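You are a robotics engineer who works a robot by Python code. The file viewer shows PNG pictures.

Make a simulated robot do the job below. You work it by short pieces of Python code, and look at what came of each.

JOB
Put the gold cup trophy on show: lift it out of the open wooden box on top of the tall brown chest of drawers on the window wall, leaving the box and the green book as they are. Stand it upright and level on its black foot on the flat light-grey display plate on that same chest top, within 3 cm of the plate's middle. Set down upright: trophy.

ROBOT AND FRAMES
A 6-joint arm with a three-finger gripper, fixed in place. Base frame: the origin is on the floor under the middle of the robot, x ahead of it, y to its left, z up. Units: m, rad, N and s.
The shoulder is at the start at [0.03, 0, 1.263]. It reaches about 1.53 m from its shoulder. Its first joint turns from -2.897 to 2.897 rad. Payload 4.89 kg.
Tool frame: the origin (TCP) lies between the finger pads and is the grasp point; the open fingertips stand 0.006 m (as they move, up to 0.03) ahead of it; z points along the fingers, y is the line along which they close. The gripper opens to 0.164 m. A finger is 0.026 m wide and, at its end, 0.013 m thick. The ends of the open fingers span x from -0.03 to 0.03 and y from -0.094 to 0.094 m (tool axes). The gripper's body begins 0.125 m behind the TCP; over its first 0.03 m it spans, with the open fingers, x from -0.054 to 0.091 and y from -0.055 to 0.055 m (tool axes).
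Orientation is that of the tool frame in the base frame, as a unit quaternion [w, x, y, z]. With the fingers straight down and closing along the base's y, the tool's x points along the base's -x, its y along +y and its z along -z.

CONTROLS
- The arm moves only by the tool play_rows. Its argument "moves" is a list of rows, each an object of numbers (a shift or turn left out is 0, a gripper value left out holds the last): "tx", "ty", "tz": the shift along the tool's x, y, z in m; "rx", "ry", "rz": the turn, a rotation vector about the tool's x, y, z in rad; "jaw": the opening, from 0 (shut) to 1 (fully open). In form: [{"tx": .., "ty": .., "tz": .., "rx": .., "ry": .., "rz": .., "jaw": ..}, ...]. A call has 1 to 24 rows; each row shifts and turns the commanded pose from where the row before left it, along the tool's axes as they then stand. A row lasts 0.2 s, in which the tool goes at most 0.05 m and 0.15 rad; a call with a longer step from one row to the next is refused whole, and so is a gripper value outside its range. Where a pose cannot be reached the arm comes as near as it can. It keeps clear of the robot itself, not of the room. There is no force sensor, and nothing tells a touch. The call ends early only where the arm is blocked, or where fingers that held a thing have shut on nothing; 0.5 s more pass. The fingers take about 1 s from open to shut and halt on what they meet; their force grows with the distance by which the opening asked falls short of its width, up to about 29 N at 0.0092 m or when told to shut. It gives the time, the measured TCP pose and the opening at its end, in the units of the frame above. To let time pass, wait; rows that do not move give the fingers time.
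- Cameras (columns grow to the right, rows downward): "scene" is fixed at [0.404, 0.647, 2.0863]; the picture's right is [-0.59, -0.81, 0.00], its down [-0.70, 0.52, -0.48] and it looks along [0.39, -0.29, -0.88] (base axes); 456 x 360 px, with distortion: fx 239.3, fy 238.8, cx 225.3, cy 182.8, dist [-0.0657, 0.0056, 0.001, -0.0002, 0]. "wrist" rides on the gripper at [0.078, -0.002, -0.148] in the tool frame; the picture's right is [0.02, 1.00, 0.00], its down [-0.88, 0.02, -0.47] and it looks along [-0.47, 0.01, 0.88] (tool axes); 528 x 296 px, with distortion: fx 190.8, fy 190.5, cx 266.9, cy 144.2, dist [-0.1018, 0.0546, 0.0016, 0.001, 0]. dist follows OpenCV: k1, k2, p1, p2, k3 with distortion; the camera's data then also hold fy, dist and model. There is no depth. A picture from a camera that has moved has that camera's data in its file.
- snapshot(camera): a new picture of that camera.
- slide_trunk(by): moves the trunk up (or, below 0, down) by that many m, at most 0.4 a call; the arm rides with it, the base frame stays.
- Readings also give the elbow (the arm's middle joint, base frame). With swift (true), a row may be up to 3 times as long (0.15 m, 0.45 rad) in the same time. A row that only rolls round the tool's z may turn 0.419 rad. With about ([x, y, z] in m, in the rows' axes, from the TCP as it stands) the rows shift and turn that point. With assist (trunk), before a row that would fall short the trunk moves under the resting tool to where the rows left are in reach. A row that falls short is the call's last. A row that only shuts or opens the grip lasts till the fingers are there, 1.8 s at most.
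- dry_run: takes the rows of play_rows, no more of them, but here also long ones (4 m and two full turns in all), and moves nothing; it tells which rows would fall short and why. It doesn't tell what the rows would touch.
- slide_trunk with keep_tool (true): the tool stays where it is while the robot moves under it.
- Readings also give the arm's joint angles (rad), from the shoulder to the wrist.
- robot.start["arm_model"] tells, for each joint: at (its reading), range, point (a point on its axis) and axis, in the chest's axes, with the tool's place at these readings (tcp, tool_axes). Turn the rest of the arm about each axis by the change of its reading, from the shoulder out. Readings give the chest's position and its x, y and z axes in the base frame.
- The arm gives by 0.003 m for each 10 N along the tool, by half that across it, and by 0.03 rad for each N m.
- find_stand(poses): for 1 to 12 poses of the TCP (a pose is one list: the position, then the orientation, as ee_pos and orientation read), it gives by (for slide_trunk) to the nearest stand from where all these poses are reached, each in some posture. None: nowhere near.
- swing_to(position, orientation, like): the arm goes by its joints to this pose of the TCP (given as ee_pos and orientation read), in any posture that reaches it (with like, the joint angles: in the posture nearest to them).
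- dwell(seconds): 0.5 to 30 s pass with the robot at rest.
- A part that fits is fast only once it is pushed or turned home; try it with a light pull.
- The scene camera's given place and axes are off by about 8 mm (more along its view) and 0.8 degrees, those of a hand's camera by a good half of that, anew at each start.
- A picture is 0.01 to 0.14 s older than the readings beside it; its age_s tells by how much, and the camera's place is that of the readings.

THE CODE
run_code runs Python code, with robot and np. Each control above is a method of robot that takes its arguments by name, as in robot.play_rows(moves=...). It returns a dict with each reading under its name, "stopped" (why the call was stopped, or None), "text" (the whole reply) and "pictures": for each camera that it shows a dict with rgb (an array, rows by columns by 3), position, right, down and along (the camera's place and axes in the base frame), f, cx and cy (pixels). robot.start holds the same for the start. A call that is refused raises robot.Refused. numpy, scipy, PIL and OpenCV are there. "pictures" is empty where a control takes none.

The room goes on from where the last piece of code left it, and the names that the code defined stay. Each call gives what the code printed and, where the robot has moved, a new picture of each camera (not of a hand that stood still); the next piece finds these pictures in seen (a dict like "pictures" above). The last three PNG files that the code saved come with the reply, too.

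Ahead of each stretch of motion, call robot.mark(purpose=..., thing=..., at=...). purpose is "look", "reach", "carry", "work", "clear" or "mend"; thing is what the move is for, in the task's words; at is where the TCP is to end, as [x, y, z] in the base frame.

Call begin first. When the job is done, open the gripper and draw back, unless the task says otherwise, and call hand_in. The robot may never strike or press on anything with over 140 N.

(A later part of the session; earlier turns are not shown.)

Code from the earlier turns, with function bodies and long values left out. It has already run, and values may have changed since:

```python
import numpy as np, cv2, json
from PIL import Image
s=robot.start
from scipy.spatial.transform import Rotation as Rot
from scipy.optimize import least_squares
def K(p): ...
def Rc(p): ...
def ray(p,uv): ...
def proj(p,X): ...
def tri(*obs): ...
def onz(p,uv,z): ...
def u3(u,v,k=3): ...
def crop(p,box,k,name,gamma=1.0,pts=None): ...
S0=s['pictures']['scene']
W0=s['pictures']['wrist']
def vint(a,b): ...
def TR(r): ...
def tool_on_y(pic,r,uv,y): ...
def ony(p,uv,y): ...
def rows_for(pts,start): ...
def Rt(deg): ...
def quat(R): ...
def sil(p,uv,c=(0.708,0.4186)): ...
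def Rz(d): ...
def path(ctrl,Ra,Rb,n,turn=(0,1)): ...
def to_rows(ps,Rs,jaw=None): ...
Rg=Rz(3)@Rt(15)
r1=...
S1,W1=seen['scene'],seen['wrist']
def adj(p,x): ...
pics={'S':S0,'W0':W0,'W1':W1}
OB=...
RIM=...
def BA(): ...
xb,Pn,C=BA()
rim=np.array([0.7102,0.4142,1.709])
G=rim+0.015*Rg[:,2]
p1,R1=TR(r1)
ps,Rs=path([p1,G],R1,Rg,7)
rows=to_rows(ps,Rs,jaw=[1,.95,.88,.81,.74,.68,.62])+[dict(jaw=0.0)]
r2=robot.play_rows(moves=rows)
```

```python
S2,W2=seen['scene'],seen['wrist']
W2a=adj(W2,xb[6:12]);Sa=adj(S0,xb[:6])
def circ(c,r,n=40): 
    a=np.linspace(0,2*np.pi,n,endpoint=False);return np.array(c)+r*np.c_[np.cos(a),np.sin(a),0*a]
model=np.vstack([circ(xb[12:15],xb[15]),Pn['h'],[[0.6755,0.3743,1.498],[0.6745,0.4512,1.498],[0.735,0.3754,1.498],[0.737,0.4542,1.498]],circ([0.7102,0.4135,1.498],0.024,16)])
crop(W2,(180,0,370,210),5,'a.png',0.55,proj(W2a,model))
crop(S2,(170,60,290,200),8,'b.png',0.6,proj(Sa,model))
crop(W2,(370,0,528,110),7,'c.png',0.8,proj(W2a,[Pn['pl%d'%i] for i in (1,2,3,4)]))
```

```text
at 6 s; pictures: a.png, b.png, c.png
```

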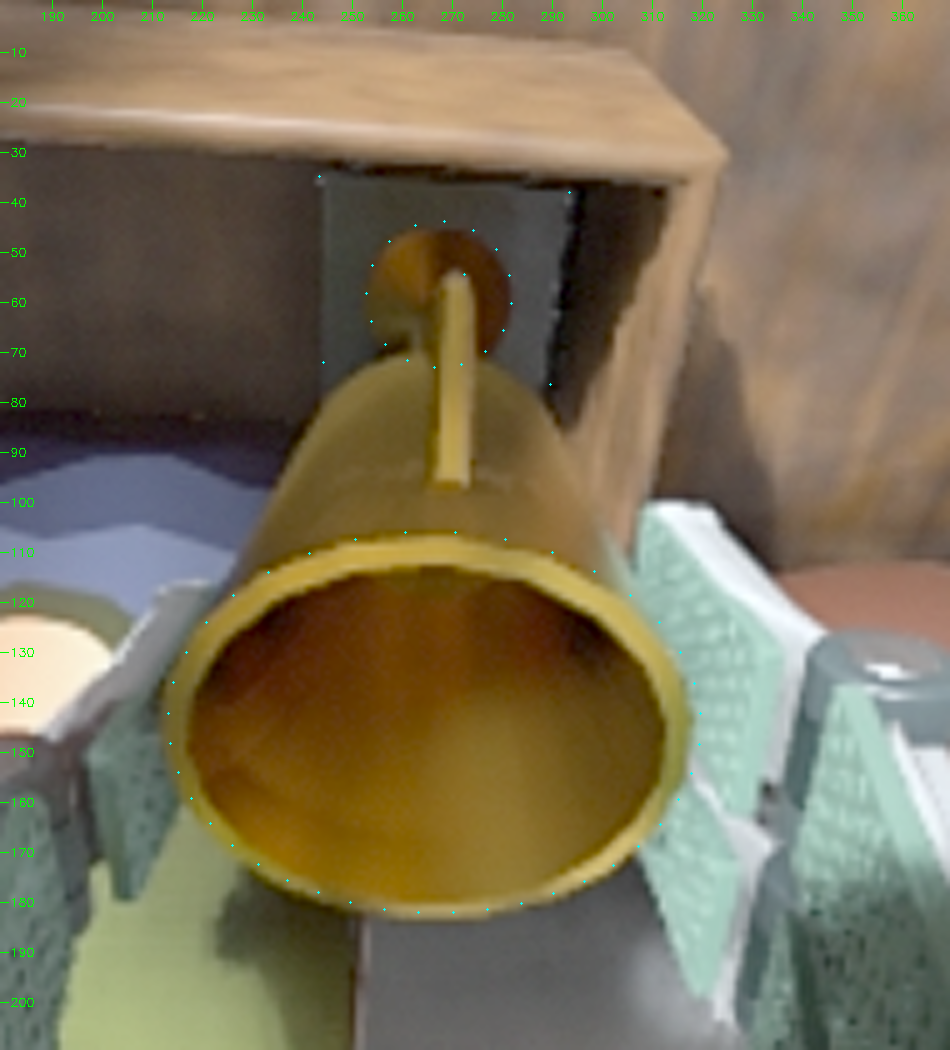

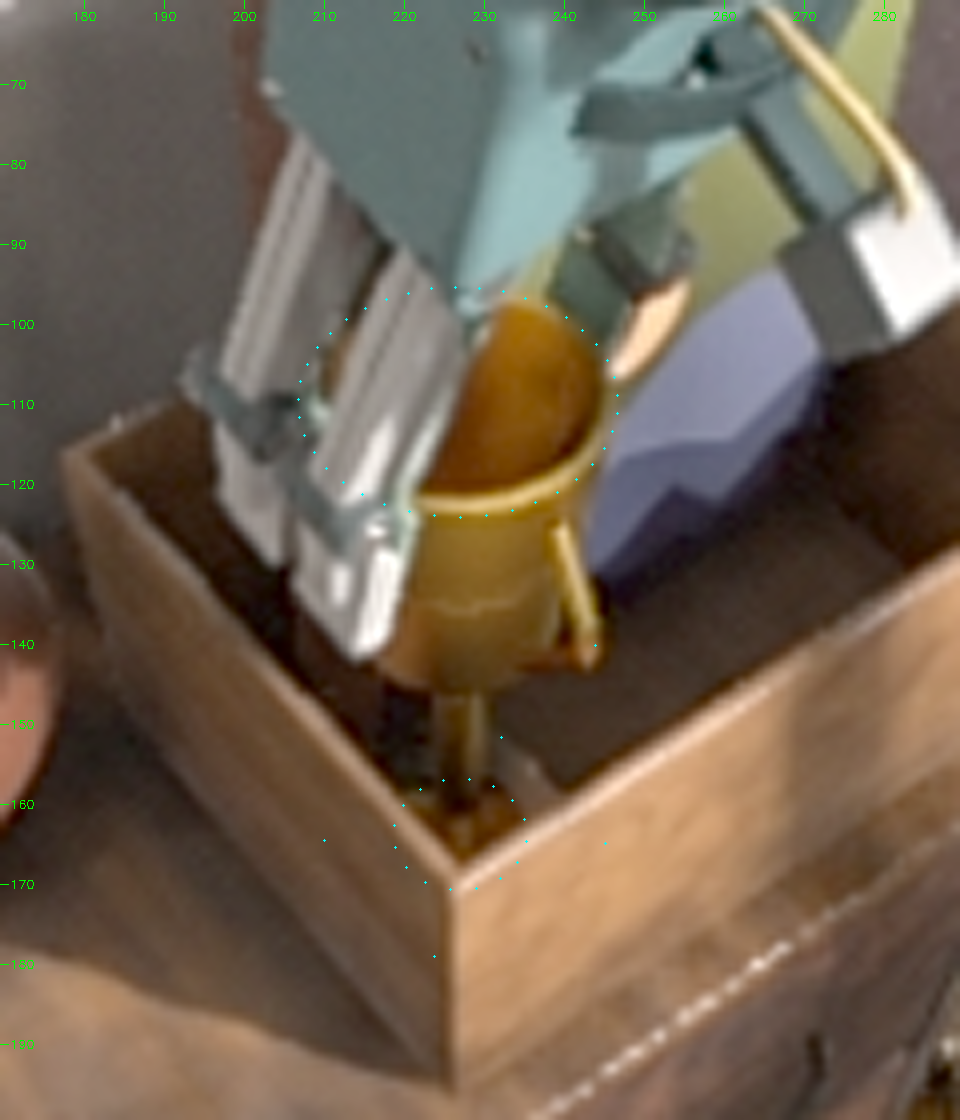

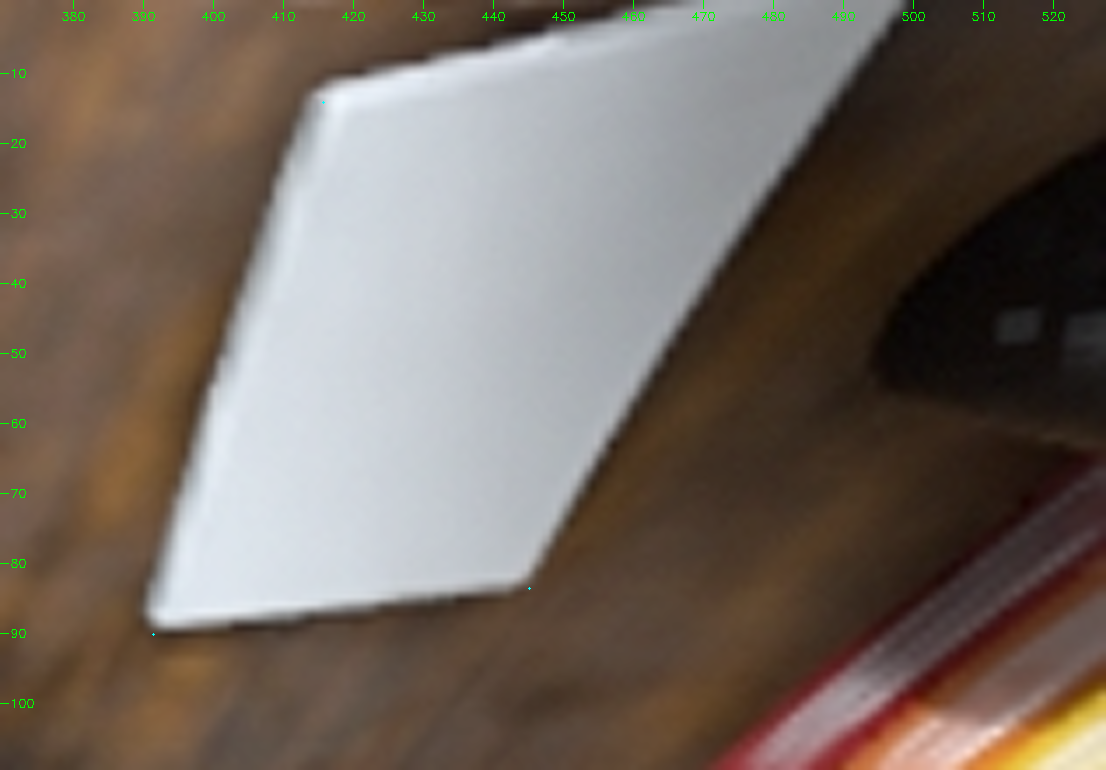

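```python
plate=np.mean([Pn['pl%d'%i] for i in (1,2,3,4)],0)
robot.mark(purpose='carry',thing='gold cup trophy',at=[0.688,0.701,1.695])
r3=robot.slide_trunk(by=0.08);print(r3['text'],r3['stopped'])
```

```text
time_s: 7.7
ee_pos: [0.7162, 0.415, 1.7723]
orientation: [0.132, -0.028, 0.991, 0.003]
finger_gap: 0.0812
joint angles: [-0.593, 0.175, 0.0, 1.325, -0.141, 1.346, 0.553]
elbow: [0.1143, 0.0556, 1.9258]
trunk travel left (down, up): [-0.39, 0.0]
chest position: [0.0005, -0.0004, 1.343]
chest axes: [[1.0, 0.0, -0.0001], [0.0, 1.0, -0.0001], [0.0001, 0.0001, 1.0]] None
at 8 s; pictures: scene, wrist
```

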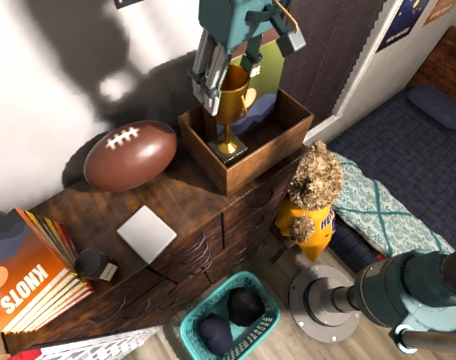

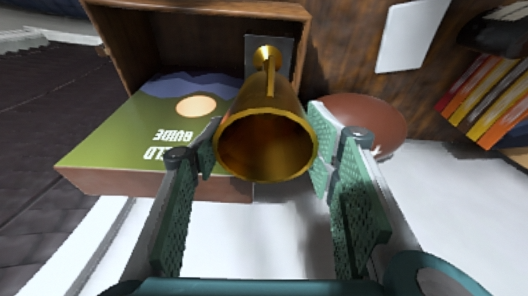

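```python
S3,W3=seen['scene'],seen['wrist']
p2,R2=TR(r2);p3,R3=TR(r3)
def sq(c,h,z): return np.array([[c[0]+a*h,c[1]+b*h,z] for a,b in((1,1),(1,-1),(-1,-1),(-1,1))])
model=np.vstack([circ(xb[12:15],xb[15]),Pn['h'],sq((0.7112,0.4132),0.038,1.498),sq((0.7112,0.4132),0.038,1.470)])
mt=(model-p2)@R2
def held(r):
    p,R=TR(r);return mt@R.T+p
crop(W3,(180,0,370,210),5,'a.png',0.55,proj(adj(W3,xb[6:12]),held(r3)))
crop(S3,(180,55,280,185),9,'b.png',0.6,proj(Sa,held(r3)))
c,e=tri((Sa,u3(393,467)),(C['W0'],(294.5,255.5)),(adj(W3,xb[6:12]),(357,125)));print('ball',c,e)
for P_,uv in ((C['W0'],(290,228.5)),(adj(W3,xb[6:12]),(350,93))):
    o,d=ray(P_,uv);print('r',np.linalg.norm(np.cross(c-o,d)))
yaw=12.5
Rp=Rz(yaw)@R2; axis0=np.array([0.7106,0.4136,0])
off=Rz(yaw)@(p2-axis0); place=np.array([plate[0]+off[0],plate[1]+off[1],p2[2]]);print(place)
hover=place+[0,0,0.03]
ps,Rs=path([p3,[0.713,0.411,1.82],[0.708,0.411,1.875],[0.695,0.47,1.88],[0.68,0.57,1.872],[0.682,0.68,1.83],[hover[0],hover[1],1.77],hover],R3,Rp,22,turn=(0.35,0.9))
print(ps)
rows=to_rows(ps,Rs);print(robot.dry_run(moves=rows)['text'])
```

```text
ball [0.8506 0.6238 1.5577] [np.float64(0.004907258597641921), np.float64(0.004924358197242843), np.float64(0.003453815062856534)]
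r 0.08209777548176454
r 0.07606842868943817
[0.6886 0.7019 1.6937]
[[0.7162 0.415  1.7723]
 [0.716  0.4148 1.7746]
 [0.7156 0.4142 1.7817]
 [0.7147 0.4134 1.7932]
 [0.7135 0.4127 1.809 ]
 [0.7118 0.4127 1.8288]
 [0.709  0.4161 1.8517]
 [0.7039 0.4316 1.8717]
 [0.6979 0.4592 1.8777]
 [0.6925 0.4897 1.8774]
 [0.6877 0.5216 1.875 ]
 [0.6842 0.5541 1.8701]
 [0.6821 0.5862 1.8626]
 [0.6815 0.6168 1.8522]
 [0.682  0.6447 1.8385]
 [0.6834 0.6679 1.8213]
 [0.6852 0.6846 1.8008]
 [0.6868 0.6943 1.7796]
 [0.6879 0.6991 1.7604]
 [0.6884 0.7011 1.7447]
 [0.6885 0.7018 1.7331]
 [0.6886 0.7019 1.7261]
 [0.6886 0.7019 1.7237]]
every row is in reach
at 8 s; pictures: scene, wrist, a.png, b.png
```

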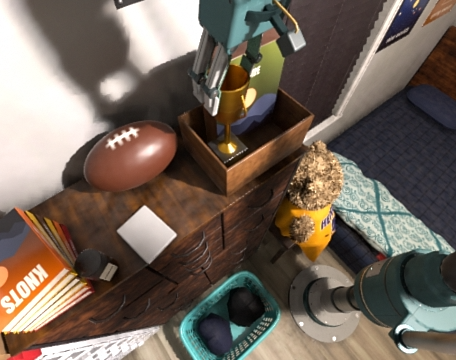

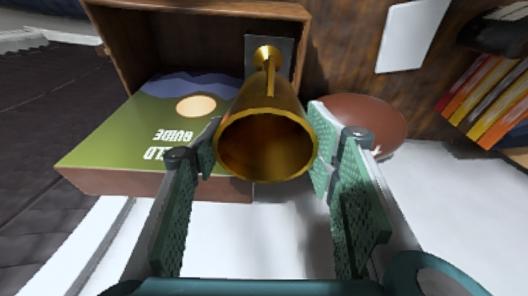

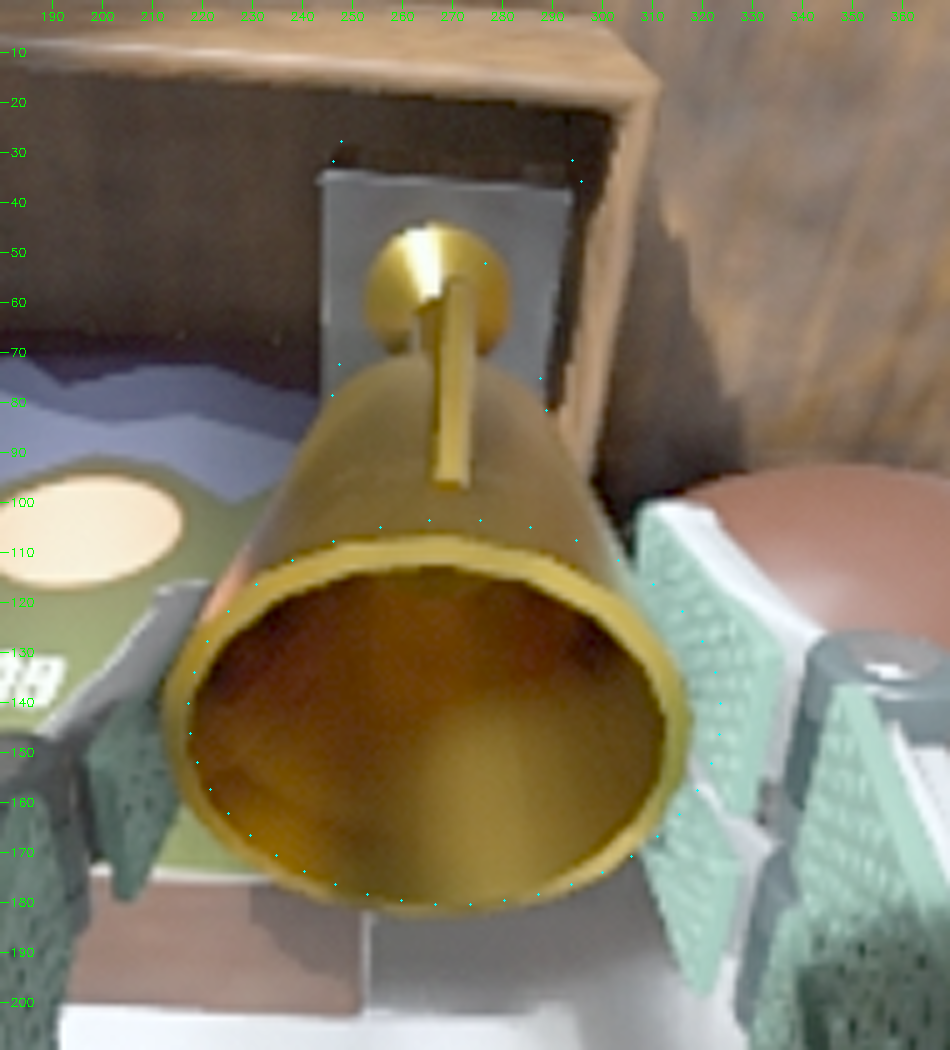

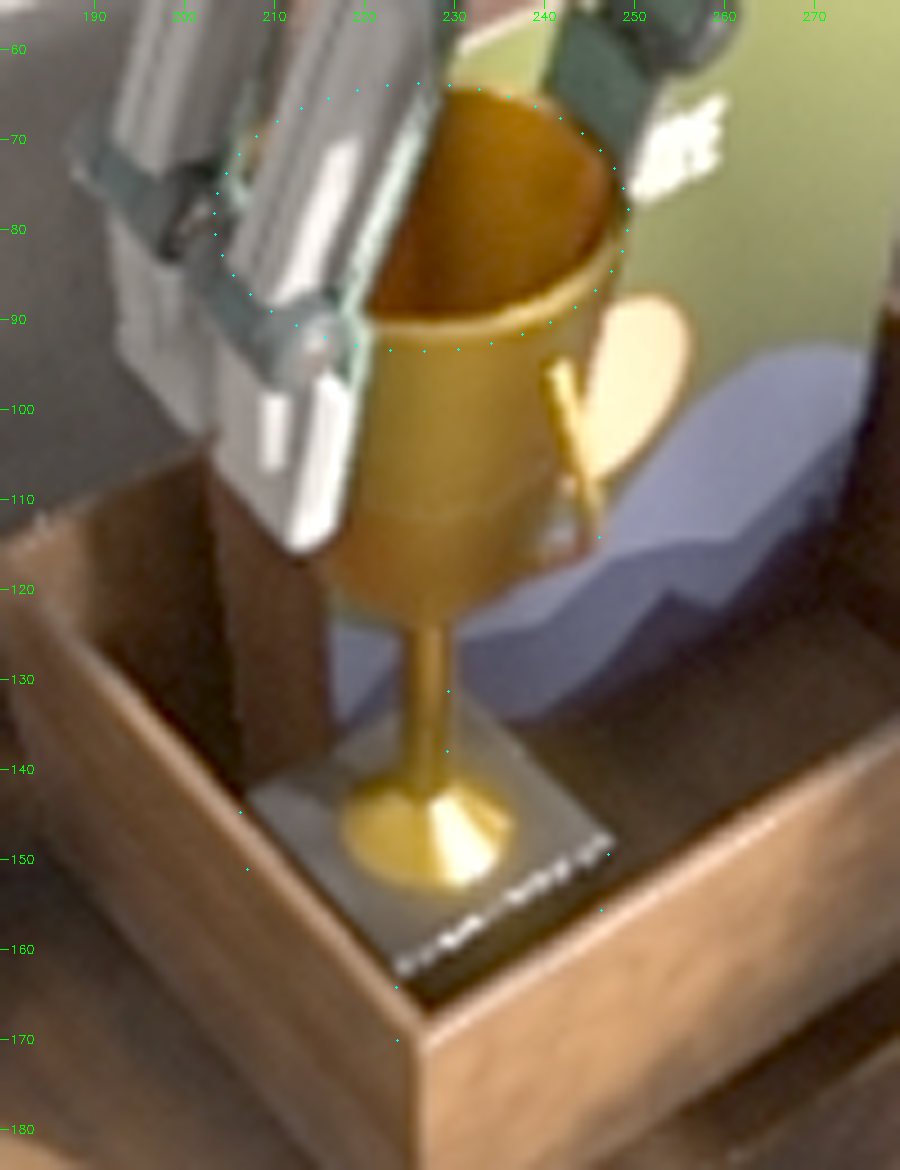

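```python
hover=place+[0,0,0.025]
ps,Rs=path([p3,[0.712,0.408,1.82],[0.708,0.405,1.88],[0.695,0.465,1.885],[0.68,0.57,1.872],[0.682,0.68,1.83],[hover[0],hover[1],1.77],hover],R3,Rp,24,turn=(0.35,0.9))
rows=to_rows(ps,Rs);d=robot.dry_run(moves=rows)['text'];print(d,ps[:11])
if 'every row' in d:
    robot.mark(purpose='carry',thing='gold cup trophy',at=[float(v) for v in place])
    r4=robot.play_rows(moves=rows);print(r4['text'],hover,quat(Rp),r4['stopped'])
```

```text
every row is in reach [[0.7162 0.415  1.7723]
 [0.716  0.4147 1.7743]
 [0.7155 0.4138 1.7803]
 [0.7146 0.4125 1.7903]
 [0.7135 0.4109 1.804 ]
 [0.712  0.4096 1.8213]
 [0.7101 0.4096 1.8419]
 [0.7071 0.415  1.8644]
 [0.7019 0.4345 1.8796]
 [0.6965 0.4619 1.8823]
 [0.6917 0.4911 1.8807]]
time_s: 12.9
ee_pos: [0.6873, 0.7004, 1.72]
orientation: [0.13, -0.136, 0.982, 0.017]
finger_gap: 0.0812
joint angles: [-0.862, 0.463, 0.0, 1.325, -0.15, 1.353, 0.602]
elbow: [0.2013, 0.203, 1.8736]
joints allow a turn about the tool's z of: [2.269, -3.491]
trunk travel left (down, up): [-0.39, 0.0]
chest position: [0.0004, -0.0004, 1.3431]
chest axes: [[1.0, 0.0, 0.0], [0.0, 1.0, -0.0001], [0.0, 0.0001, 1.0]] [0.6886 0.7019 1.7187] [0.13086933794193562, -0.13570043259018416, 0.9819152642062238, 0.017350011535972536] None
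at 13 s; pictures: scene, wrist
```

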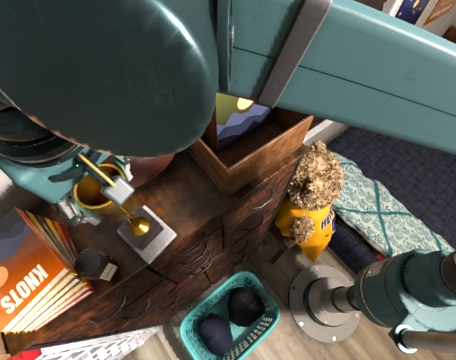

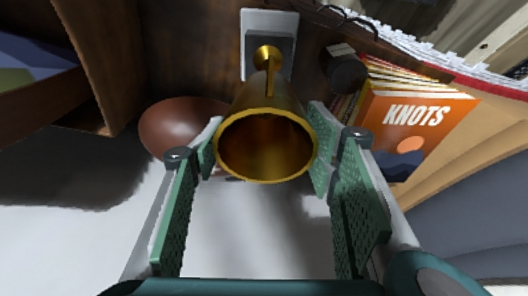

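```python
S4,W4=seen['scene'],seen['wrist']
# hand camera's mount, averaged over the readings so far
ms=[(TR(r)[1].T@(w['position']-TR(r)[0]),TR(r)[1].T@Rc(w)) for r,w in((s,W0),(r1,W1),(r2,W2),(r3,W3),(r4,W4))]
print([m[0] for m in ms])
PL=[Pn['pl%d'%i] for i in (1,2,3,4)]
crop(W4,(220,0,320,110),10,'a.png',0.6,proj(adj(W4,xb[6:12]),np.vstack([held(r4),PL])))
crop(S4,(100,185,195,275),11,'b.png',0.6,proj(Sa,np.vstack([held(r4),PL])))
```

```text
[array([ 0.0758, -0.0011, -0.1494]), array([ 0.0776, -0.0021, -0.1481]), array([ 0.079 , -0.0002, -0.1496]), array([ 0.0777, -0.0034, -0.1502]), array([ 0.0773, -0.0019, -0.1475])]
at 13 s; pictures: a.png, b.png
```

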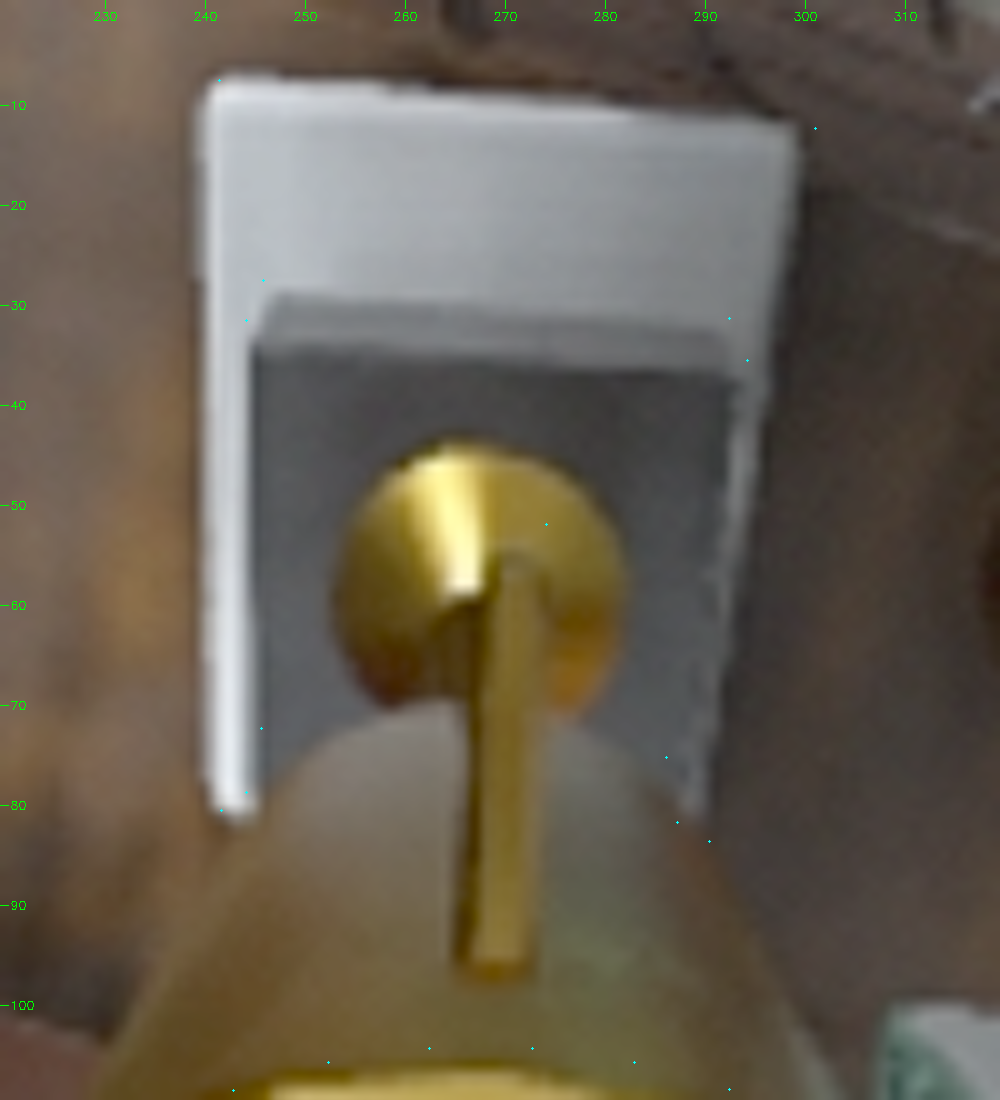

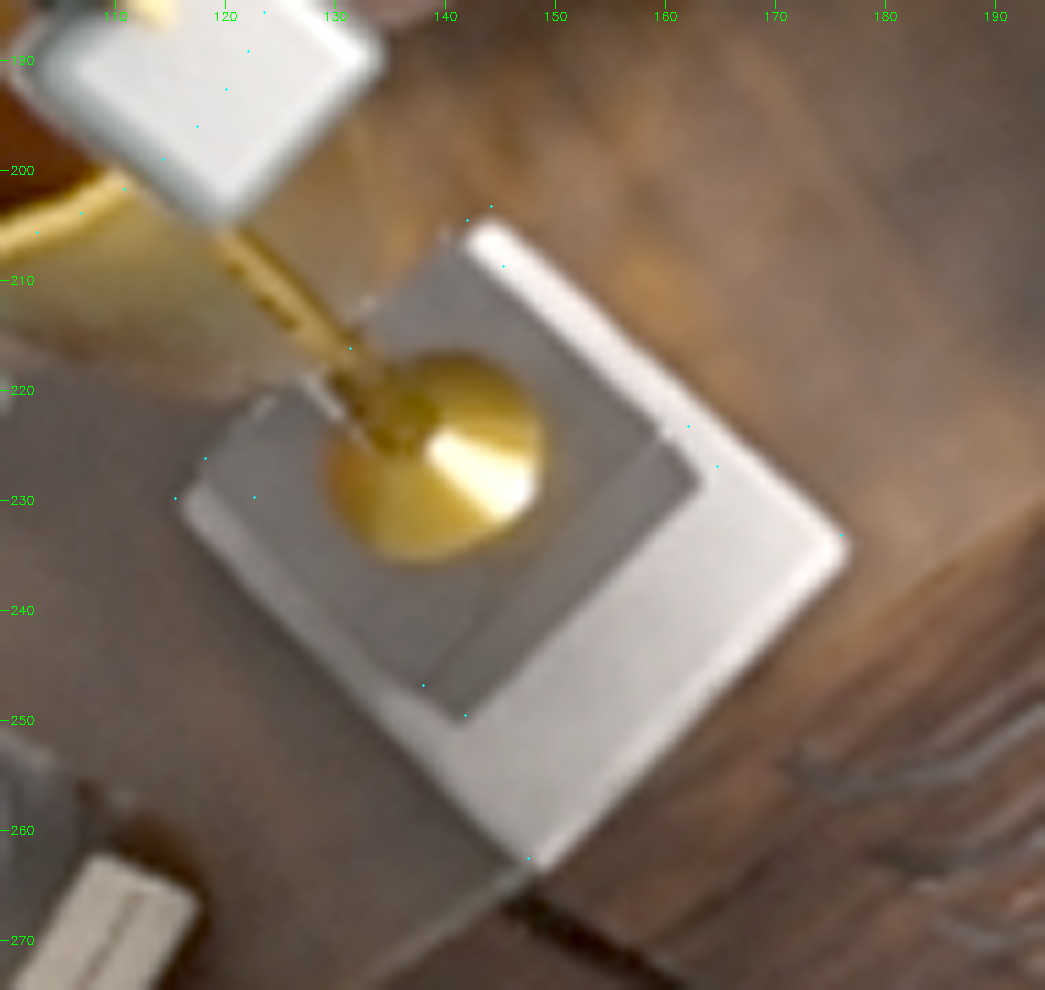

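```python
W4a=adj(W4,xb[6:12])
for n,a,b in [('foot lo 1',(163.5,228.3),(247,28.8)),('foot lo 2',(141.5,250.7),(291.5,32.5)),('foot hi 1',(160,224.2),(244.3,33.8)),('foot hi 2',(137.3,247.2),(293.7,37.5)),('pl2',(175.7,233.3),(239.8,8.7)),('pl3',(147.3,262.3),(299.8,13)),('pl1',(144.2,204),(240.4,81.5))]:
    print(n,*tri((Sa,a),(W4a,b)))
# box floor height from the inner corner / book foot, and the chest top from its front edge
W1a=C['W1'];W3a=adj(W3,xb[6:12])
print('wall',onz(W1a,(303.5,34),1.604)-onz(W1a,(298.5,37.3),1.604))
print('plate bottom corner',tri((Sa,(177,235)),(C['W0'],(304,181.3)),(W1a,(376.5,20)),(W2a,(413,12))), 'top',tri((Sa,(176,233)),(C['W0'],(304,183)),(W1a,(378.5,21.5)),(W2a,(417,14))))
print('foot hi 1 at rest',tri((Sa,(247.7,148.3)),(W3a,(244,33.8)))[0]-(p3-p2))
```

```text
foot lo 1 [0.6558 0.6563 1.4886] [np.float64(0.001398720357847333), np.float64(0.0013987203578474292)]
foot lo 2 [0.6425 0.731  1.4763] [np.float64(0.0012394976528480267), np.float64(0.0012394976528481666)]
foot hi 1 [0.6555 0.6562 1.5238] [np.float64(0.002360296485694728), np.float64(0.002360296485694821)]
foot hi 2 [0.6421 0.7306 1.5116] [np.float64(0.0006571581915893498), np.float64(0.0006571581915892593)]
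pl2 [0.634  0.6375 1.4672] [np.float64(0.0018157805914273024), np.float64(0.001815780591426931)]
pl3 [0.6118 0.7345 1.4668] [np.float64(0.0008934814405900024), np.float64(0.0008934814405900587)]
pl1 [0.766  0.6653 1.4563] [np.float64(0.002452073545903794), np.float64(0.0024520735459040623)]
wall [-0.005   0.0066  0.    ]
plate bottom corner (array([0.6304, 0.6384, 1.4616]), [np.float64(0.0010214246225641178), np.float64(0.0006501297617025872), np.float64(0.0005828178283150726), np.float64(0.00024200071475282567)]) top (array([0.6315, 0.6382, 1.4712]), [np.float64(0.0005057307424271692), np.float64(0.0019587794928989846), np.float64(0.0007346545493837533), np.float64(0.0011746118068048197)])
foot hi 1 at rest [0.6759 0.3717 1.4976]
at 13 s; pictures: none, as the robot has not moved
```

```python
p4,R4=TR(r4)
end=np.array([p4[0]+0.0005,p4[1],1.692])
ps,Rs=path([p4,end],R4,R4,6)
robot.mark(purpose='carry',thing='gold cup trophy',at=[float(v) for v in end])
r5=robot.play_rows(moves=to_rows(ps,Rs));print(r5['text'],r5['stopped'])
S5,W5=r5['pictures']['scene'],r5['pictures']['wrist']
crop(W5,(180,0,370,210),5,'a.png',0.55)
crop(S5,(100,185,195,275),11,'b.png',0.6,proj(Sa,np.vstack([held(r5),PL])))
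def shift(A,B,box):
    x0,y0,x1,y1=box;g=lambda p:cv2.cvtColor(p['rgb'],cv2.COLOR_RGB2GRAY)[y0:y1,x0:x1].astype(np.float32)
    try: return cv2.findTransformECC(g(A),g(B),np.eye(2,3,dtype=np.float32),cv2.MOTION_TRANSLATION,(3,100,1e-6),None,1)[1][:,2]
    except Exception as e: return None
for n,b in (('rim near',(235,100,300,122)),('cone',(250,42,284,70)),('finger R',(305,100,345,190)),('knuckle L',(165,145,200,175))): print(n,shift(W4,W5,b),shift(W2,W5,b))
```

```text
time_s: 14.3
ee_pos: [0.6867, 0.701, 1.6976]
orientation: [0.13, -0.137, 0.982, 0.017]
finger_gap: 0.0812
joint angles: [-0.862, 0.454, 0.0, 1.372, -0.15, 1.354, 0.602]
elbow: [0.2027, 0.1989, 1.8766]
joints allow a turn about the tool's z of: [2.269, -3.491]
trunk travel left (down, up): [-0.39, 0.0]
chest position: [0.0001, -0.0008, 1.3433]
chest axes: [[1.0, 0.0, 0.0002], [0.0, 1.0, 0.0002], [-0.0002, -0.0002, 1.0]] None
Traceback (most recent call last):
  File "code16", line 7, in <module>
    S5,W5=r5['pictures']['scene'],r5['pictures']['wrist']
          ~~~~~~~~~~~~~~^^^^^^^^^
KeyError: 'scene'
at 14 s; pictures: scene, wrist
```

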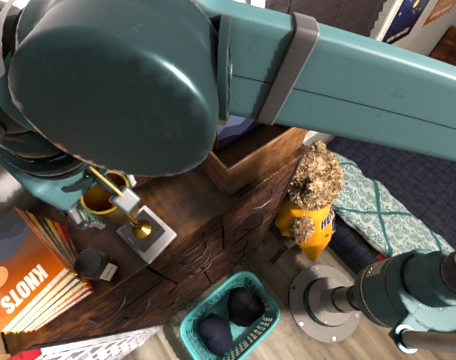

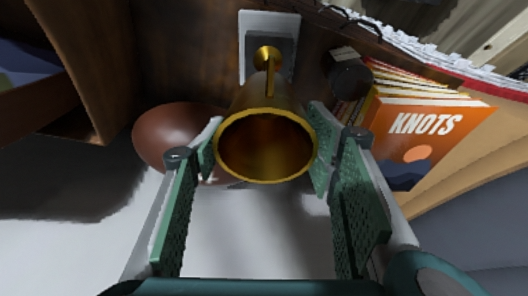

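```python
S5,W5=seen['scene'],seen['wrist']
print(W5['position']-W4['position'])
crop(W5,(180,0,370,210),5,'a.png',0.55)
crop(S5,(100,185,195,275),11,'b.png',0.6,proj(Sa,np.vstack([held(r5),PL])))
def shift(A,B,box):
    x0,y0,x1,y1=box;g=lambda p:cv2.cvtColor(p['rgb'],cv2.COLOR_RGB2GRAY)[y0:y1,x0:x1].astype(np.float32)
    try: return cv2.findTransformECC(g(A),g(B),np.eye(2,3,dtype=np.float32),cv2.MOTION_TRANSLATION,(3,100,1e-6),None,1)[1][:,2]
    except Exception as e: return None
for n,b in (('rim near',(235,100,300,122)),('cone',(250,42,284,70)),('finger R',(305,100,345,190)),('knuckle L',(165,145,200,175))): print(n,shift(W4,W5,b),shift(W2,W5,b),shift(W3,W4,b))
```

```text
[-0.0014  0.0006 -0.0223]
rim near [-0.0253 -0.1112] [-0.095  -0.0274] [0.0497 0.075 ]
cone [-0.0576  0.5482] None [ 0.3808 -0.2392]
finger R [-0.0498 -0.098 ] [0.0761 0.0094] [-0.091   0.3172]
knuckle L [-0.1228 -0.0455] [-0.0744 -0.1603] [-0.2771  0.2847]
at 14 s; pictures: a.png, b.png
```

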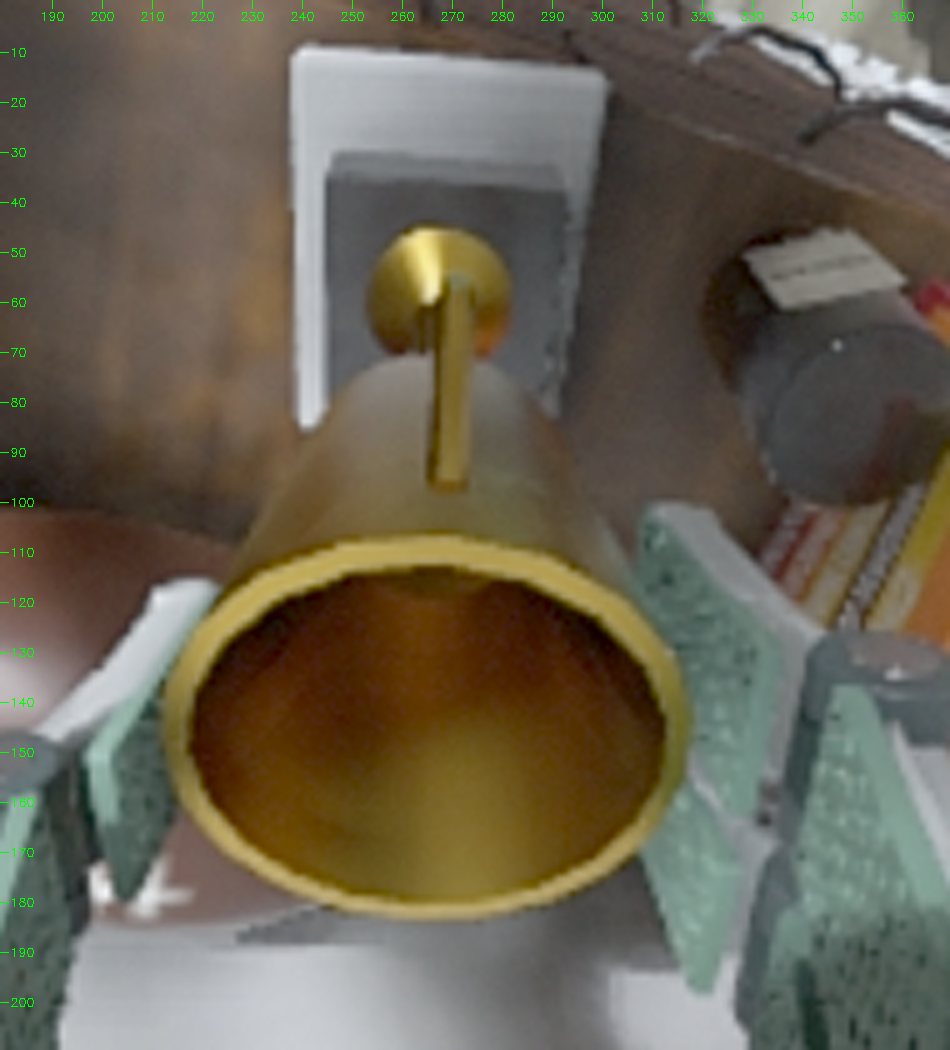

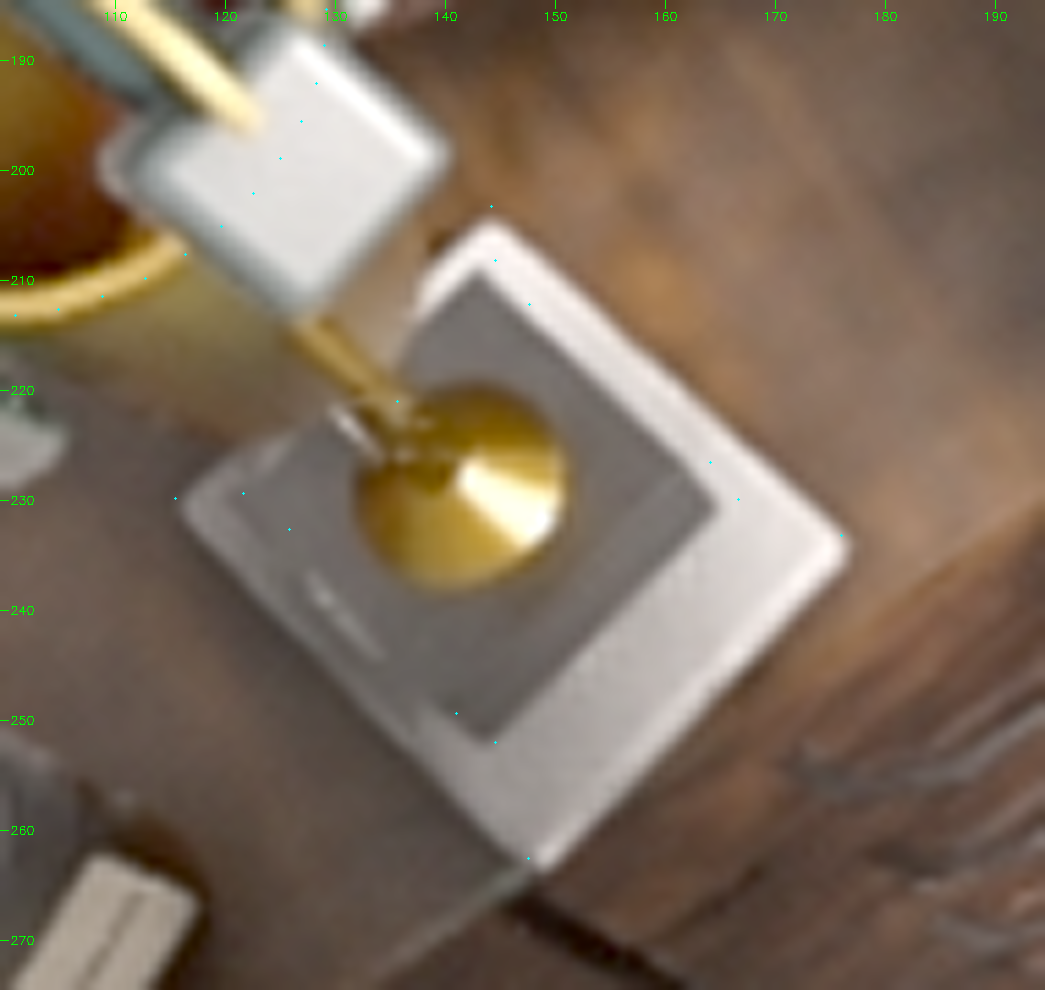

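```python
p5,R5=TR(r5)
out=np.array([0.61,0.58,1.83])
ps,Rs=path([p5,p5-0.06*R5[:,2],p5-0.125*R5[:,2],out],R5,R5,11)
rows=[dict(jaw=0.75)]+to_rows(ps,Rs,jaw=[.8,.85,.9,.95,1,1,1,1,1,1,1])
d=robot.dry_run(moves=rows)['text'];print(d,ps)
if 'every row' in d:
    robot.mark(purpose='clear',thing='gold cup trophy',at=[float(v) for v in out])
    r6=robot.play_rows(moves=rows);print(r6['text'],r6['stopped'])
```

```text
every row is in reach [[0.6867 0.701  1.6976]
 [0.6856 0.7007 1.7019]
 [0.6823 0.6997 1.7143]
 [0.677  0.6974 1.7337]
 [0.6692 0.6919 1.7579]
 [0.6589 0.6799 1.7829]
 [0.6467 0.6604 1.8034]
 [0.6347 0.6368 1.8167]
 [0.6243 0.6142 1.8241]
 [0.6165 0.5958 1.8279]
 [0.6116 0.5841 1.8295]
 [0.61   0.58   1.83  ]]
time_s: 17.4
ee_pos: [0.6105, 0.58, 1.8239]
orientation: [0.13, -0.137, 0.982, 0.02]
finger_gap: 0.1638
joint angles: [-0.834, 0.241, 0.0, 1.211, -0.14, 1.346, 0.574]
elbow: [0.1247, 0.1039, 1.9221]
joints allow a turn about the tool's z of: [2.443, -3.491]
trunk travel left (down, up): [-0.39, 0.0]
chest position: [0.0005, -0.0006, 1.343]
chest axes: [[1.0, 0.0, -0.0001], [0.0, 1.0, 0.0001], [0.0001, -0.0001, 1.0]] None
at 17 s; pictures: scene, wrist
```

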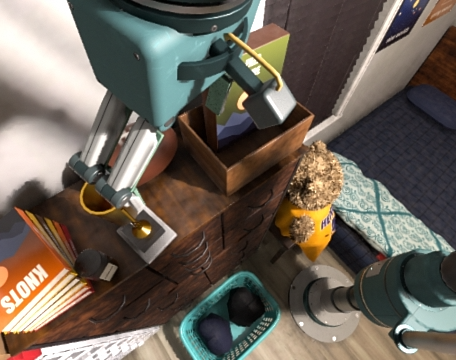

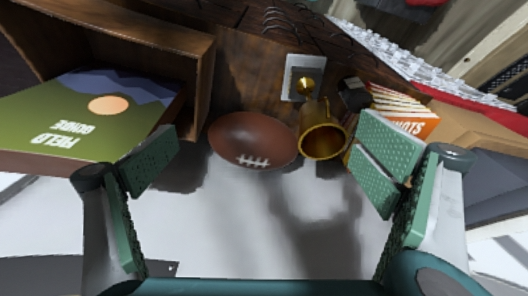

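```python
S6,W6=seen['scene'],seen['wrist'];W6a=adj(W6,xb[6:12])
crop(W6,(265,40,365,170),9,'a.png',0.6,proj(W6a,np.vstack([held(r5),PL])))
top=np.mean([onz(Sa,q,1.501) for q in [(143,208.7),(161.8,227.2),(140,249.3),(120.5,229.3)]],0)
pm=np.mean([onz(Sa,OB['pl%d'%i]['S'],1.472) for i in (1,2,3,4)],0)
print('foot centre',top,'plate middle',pm,'offset',np.linalg.norm((top-pm)[:2]))
rc=np.mean([onz(W6a,q,1.713) for q in [(298.5,144),(347.5,139),(324,123.5),(321,160.5)]],0);print('rim centre',rc)
for n,b in (('foot vs held',(115,205,180,265)),): print(n,shift(S5,S6,b))
for n,b in (('box',(195,140,290,200)),('book',(262,20,295,65)),('jar',(72,245,122,285)),('stack',(0,210,75,335)),('plate',(155,228,182,262))): print(n,shift(S0,S6,b))
Image.fromarray(np.hstack([S0['rgb'],S6['rgb']])).resize((1824,720),Image.LANCZOS).save('b.png')
```

```text
foot centre [0.6836 0.7026 1.501 ] plate middle [0.6829 0.7008 1.472 ] offset 0.0019305692624533729
rim centre [0.6847 0.7008 1.713 ]
foot vs held [-0.0679 -0.0235]
box [ 0.0975 -0.2436]
book [ 0.1118 -0.1719]
jar [ 0.1423 -0.2831]
stack [ 0.015 -0.091]
plate [0.3684 0.1707]
at 17 s; pictures: a.png, b.png
```

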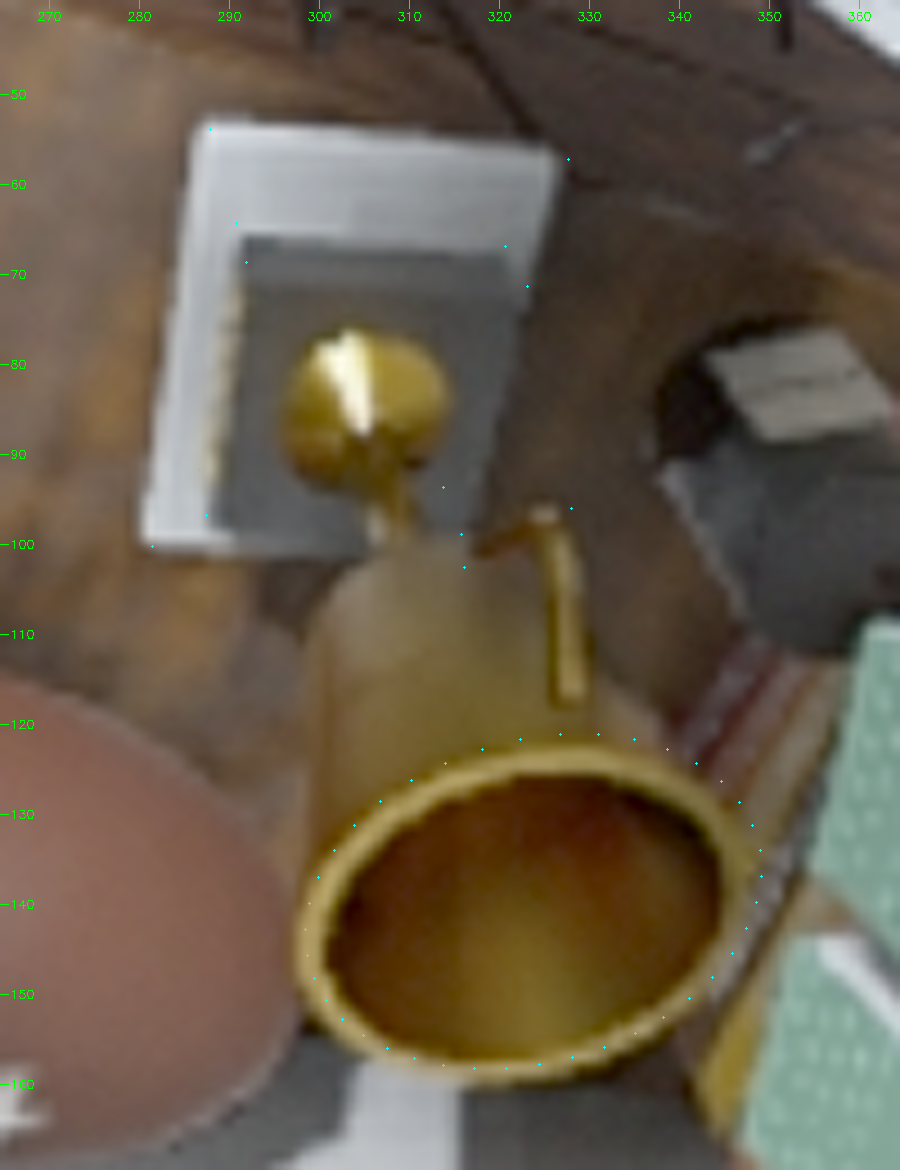

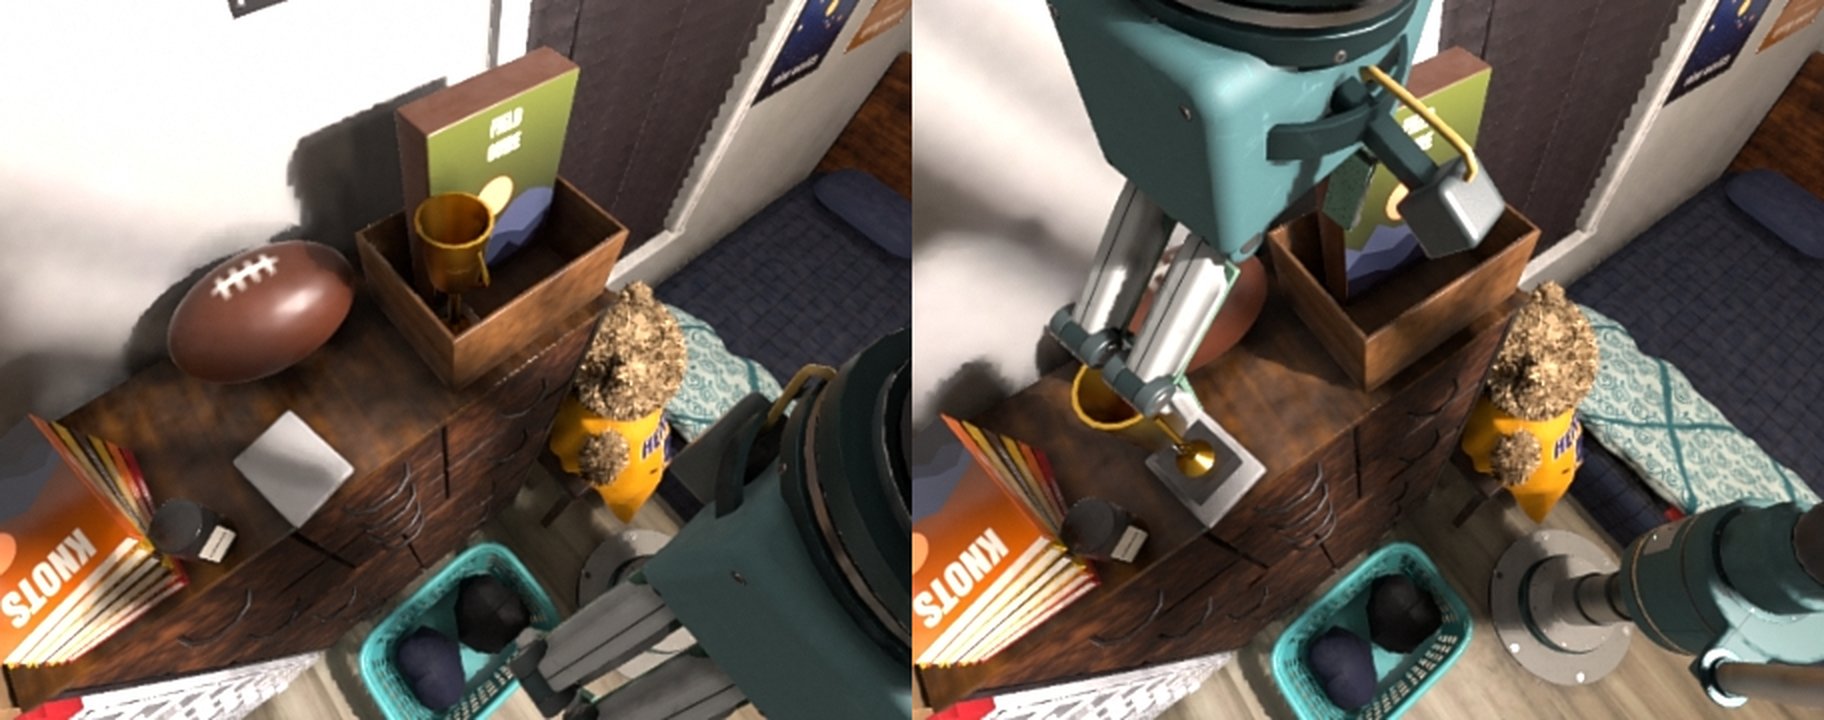

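Request:
hand_in()

```text
Handed in.
```

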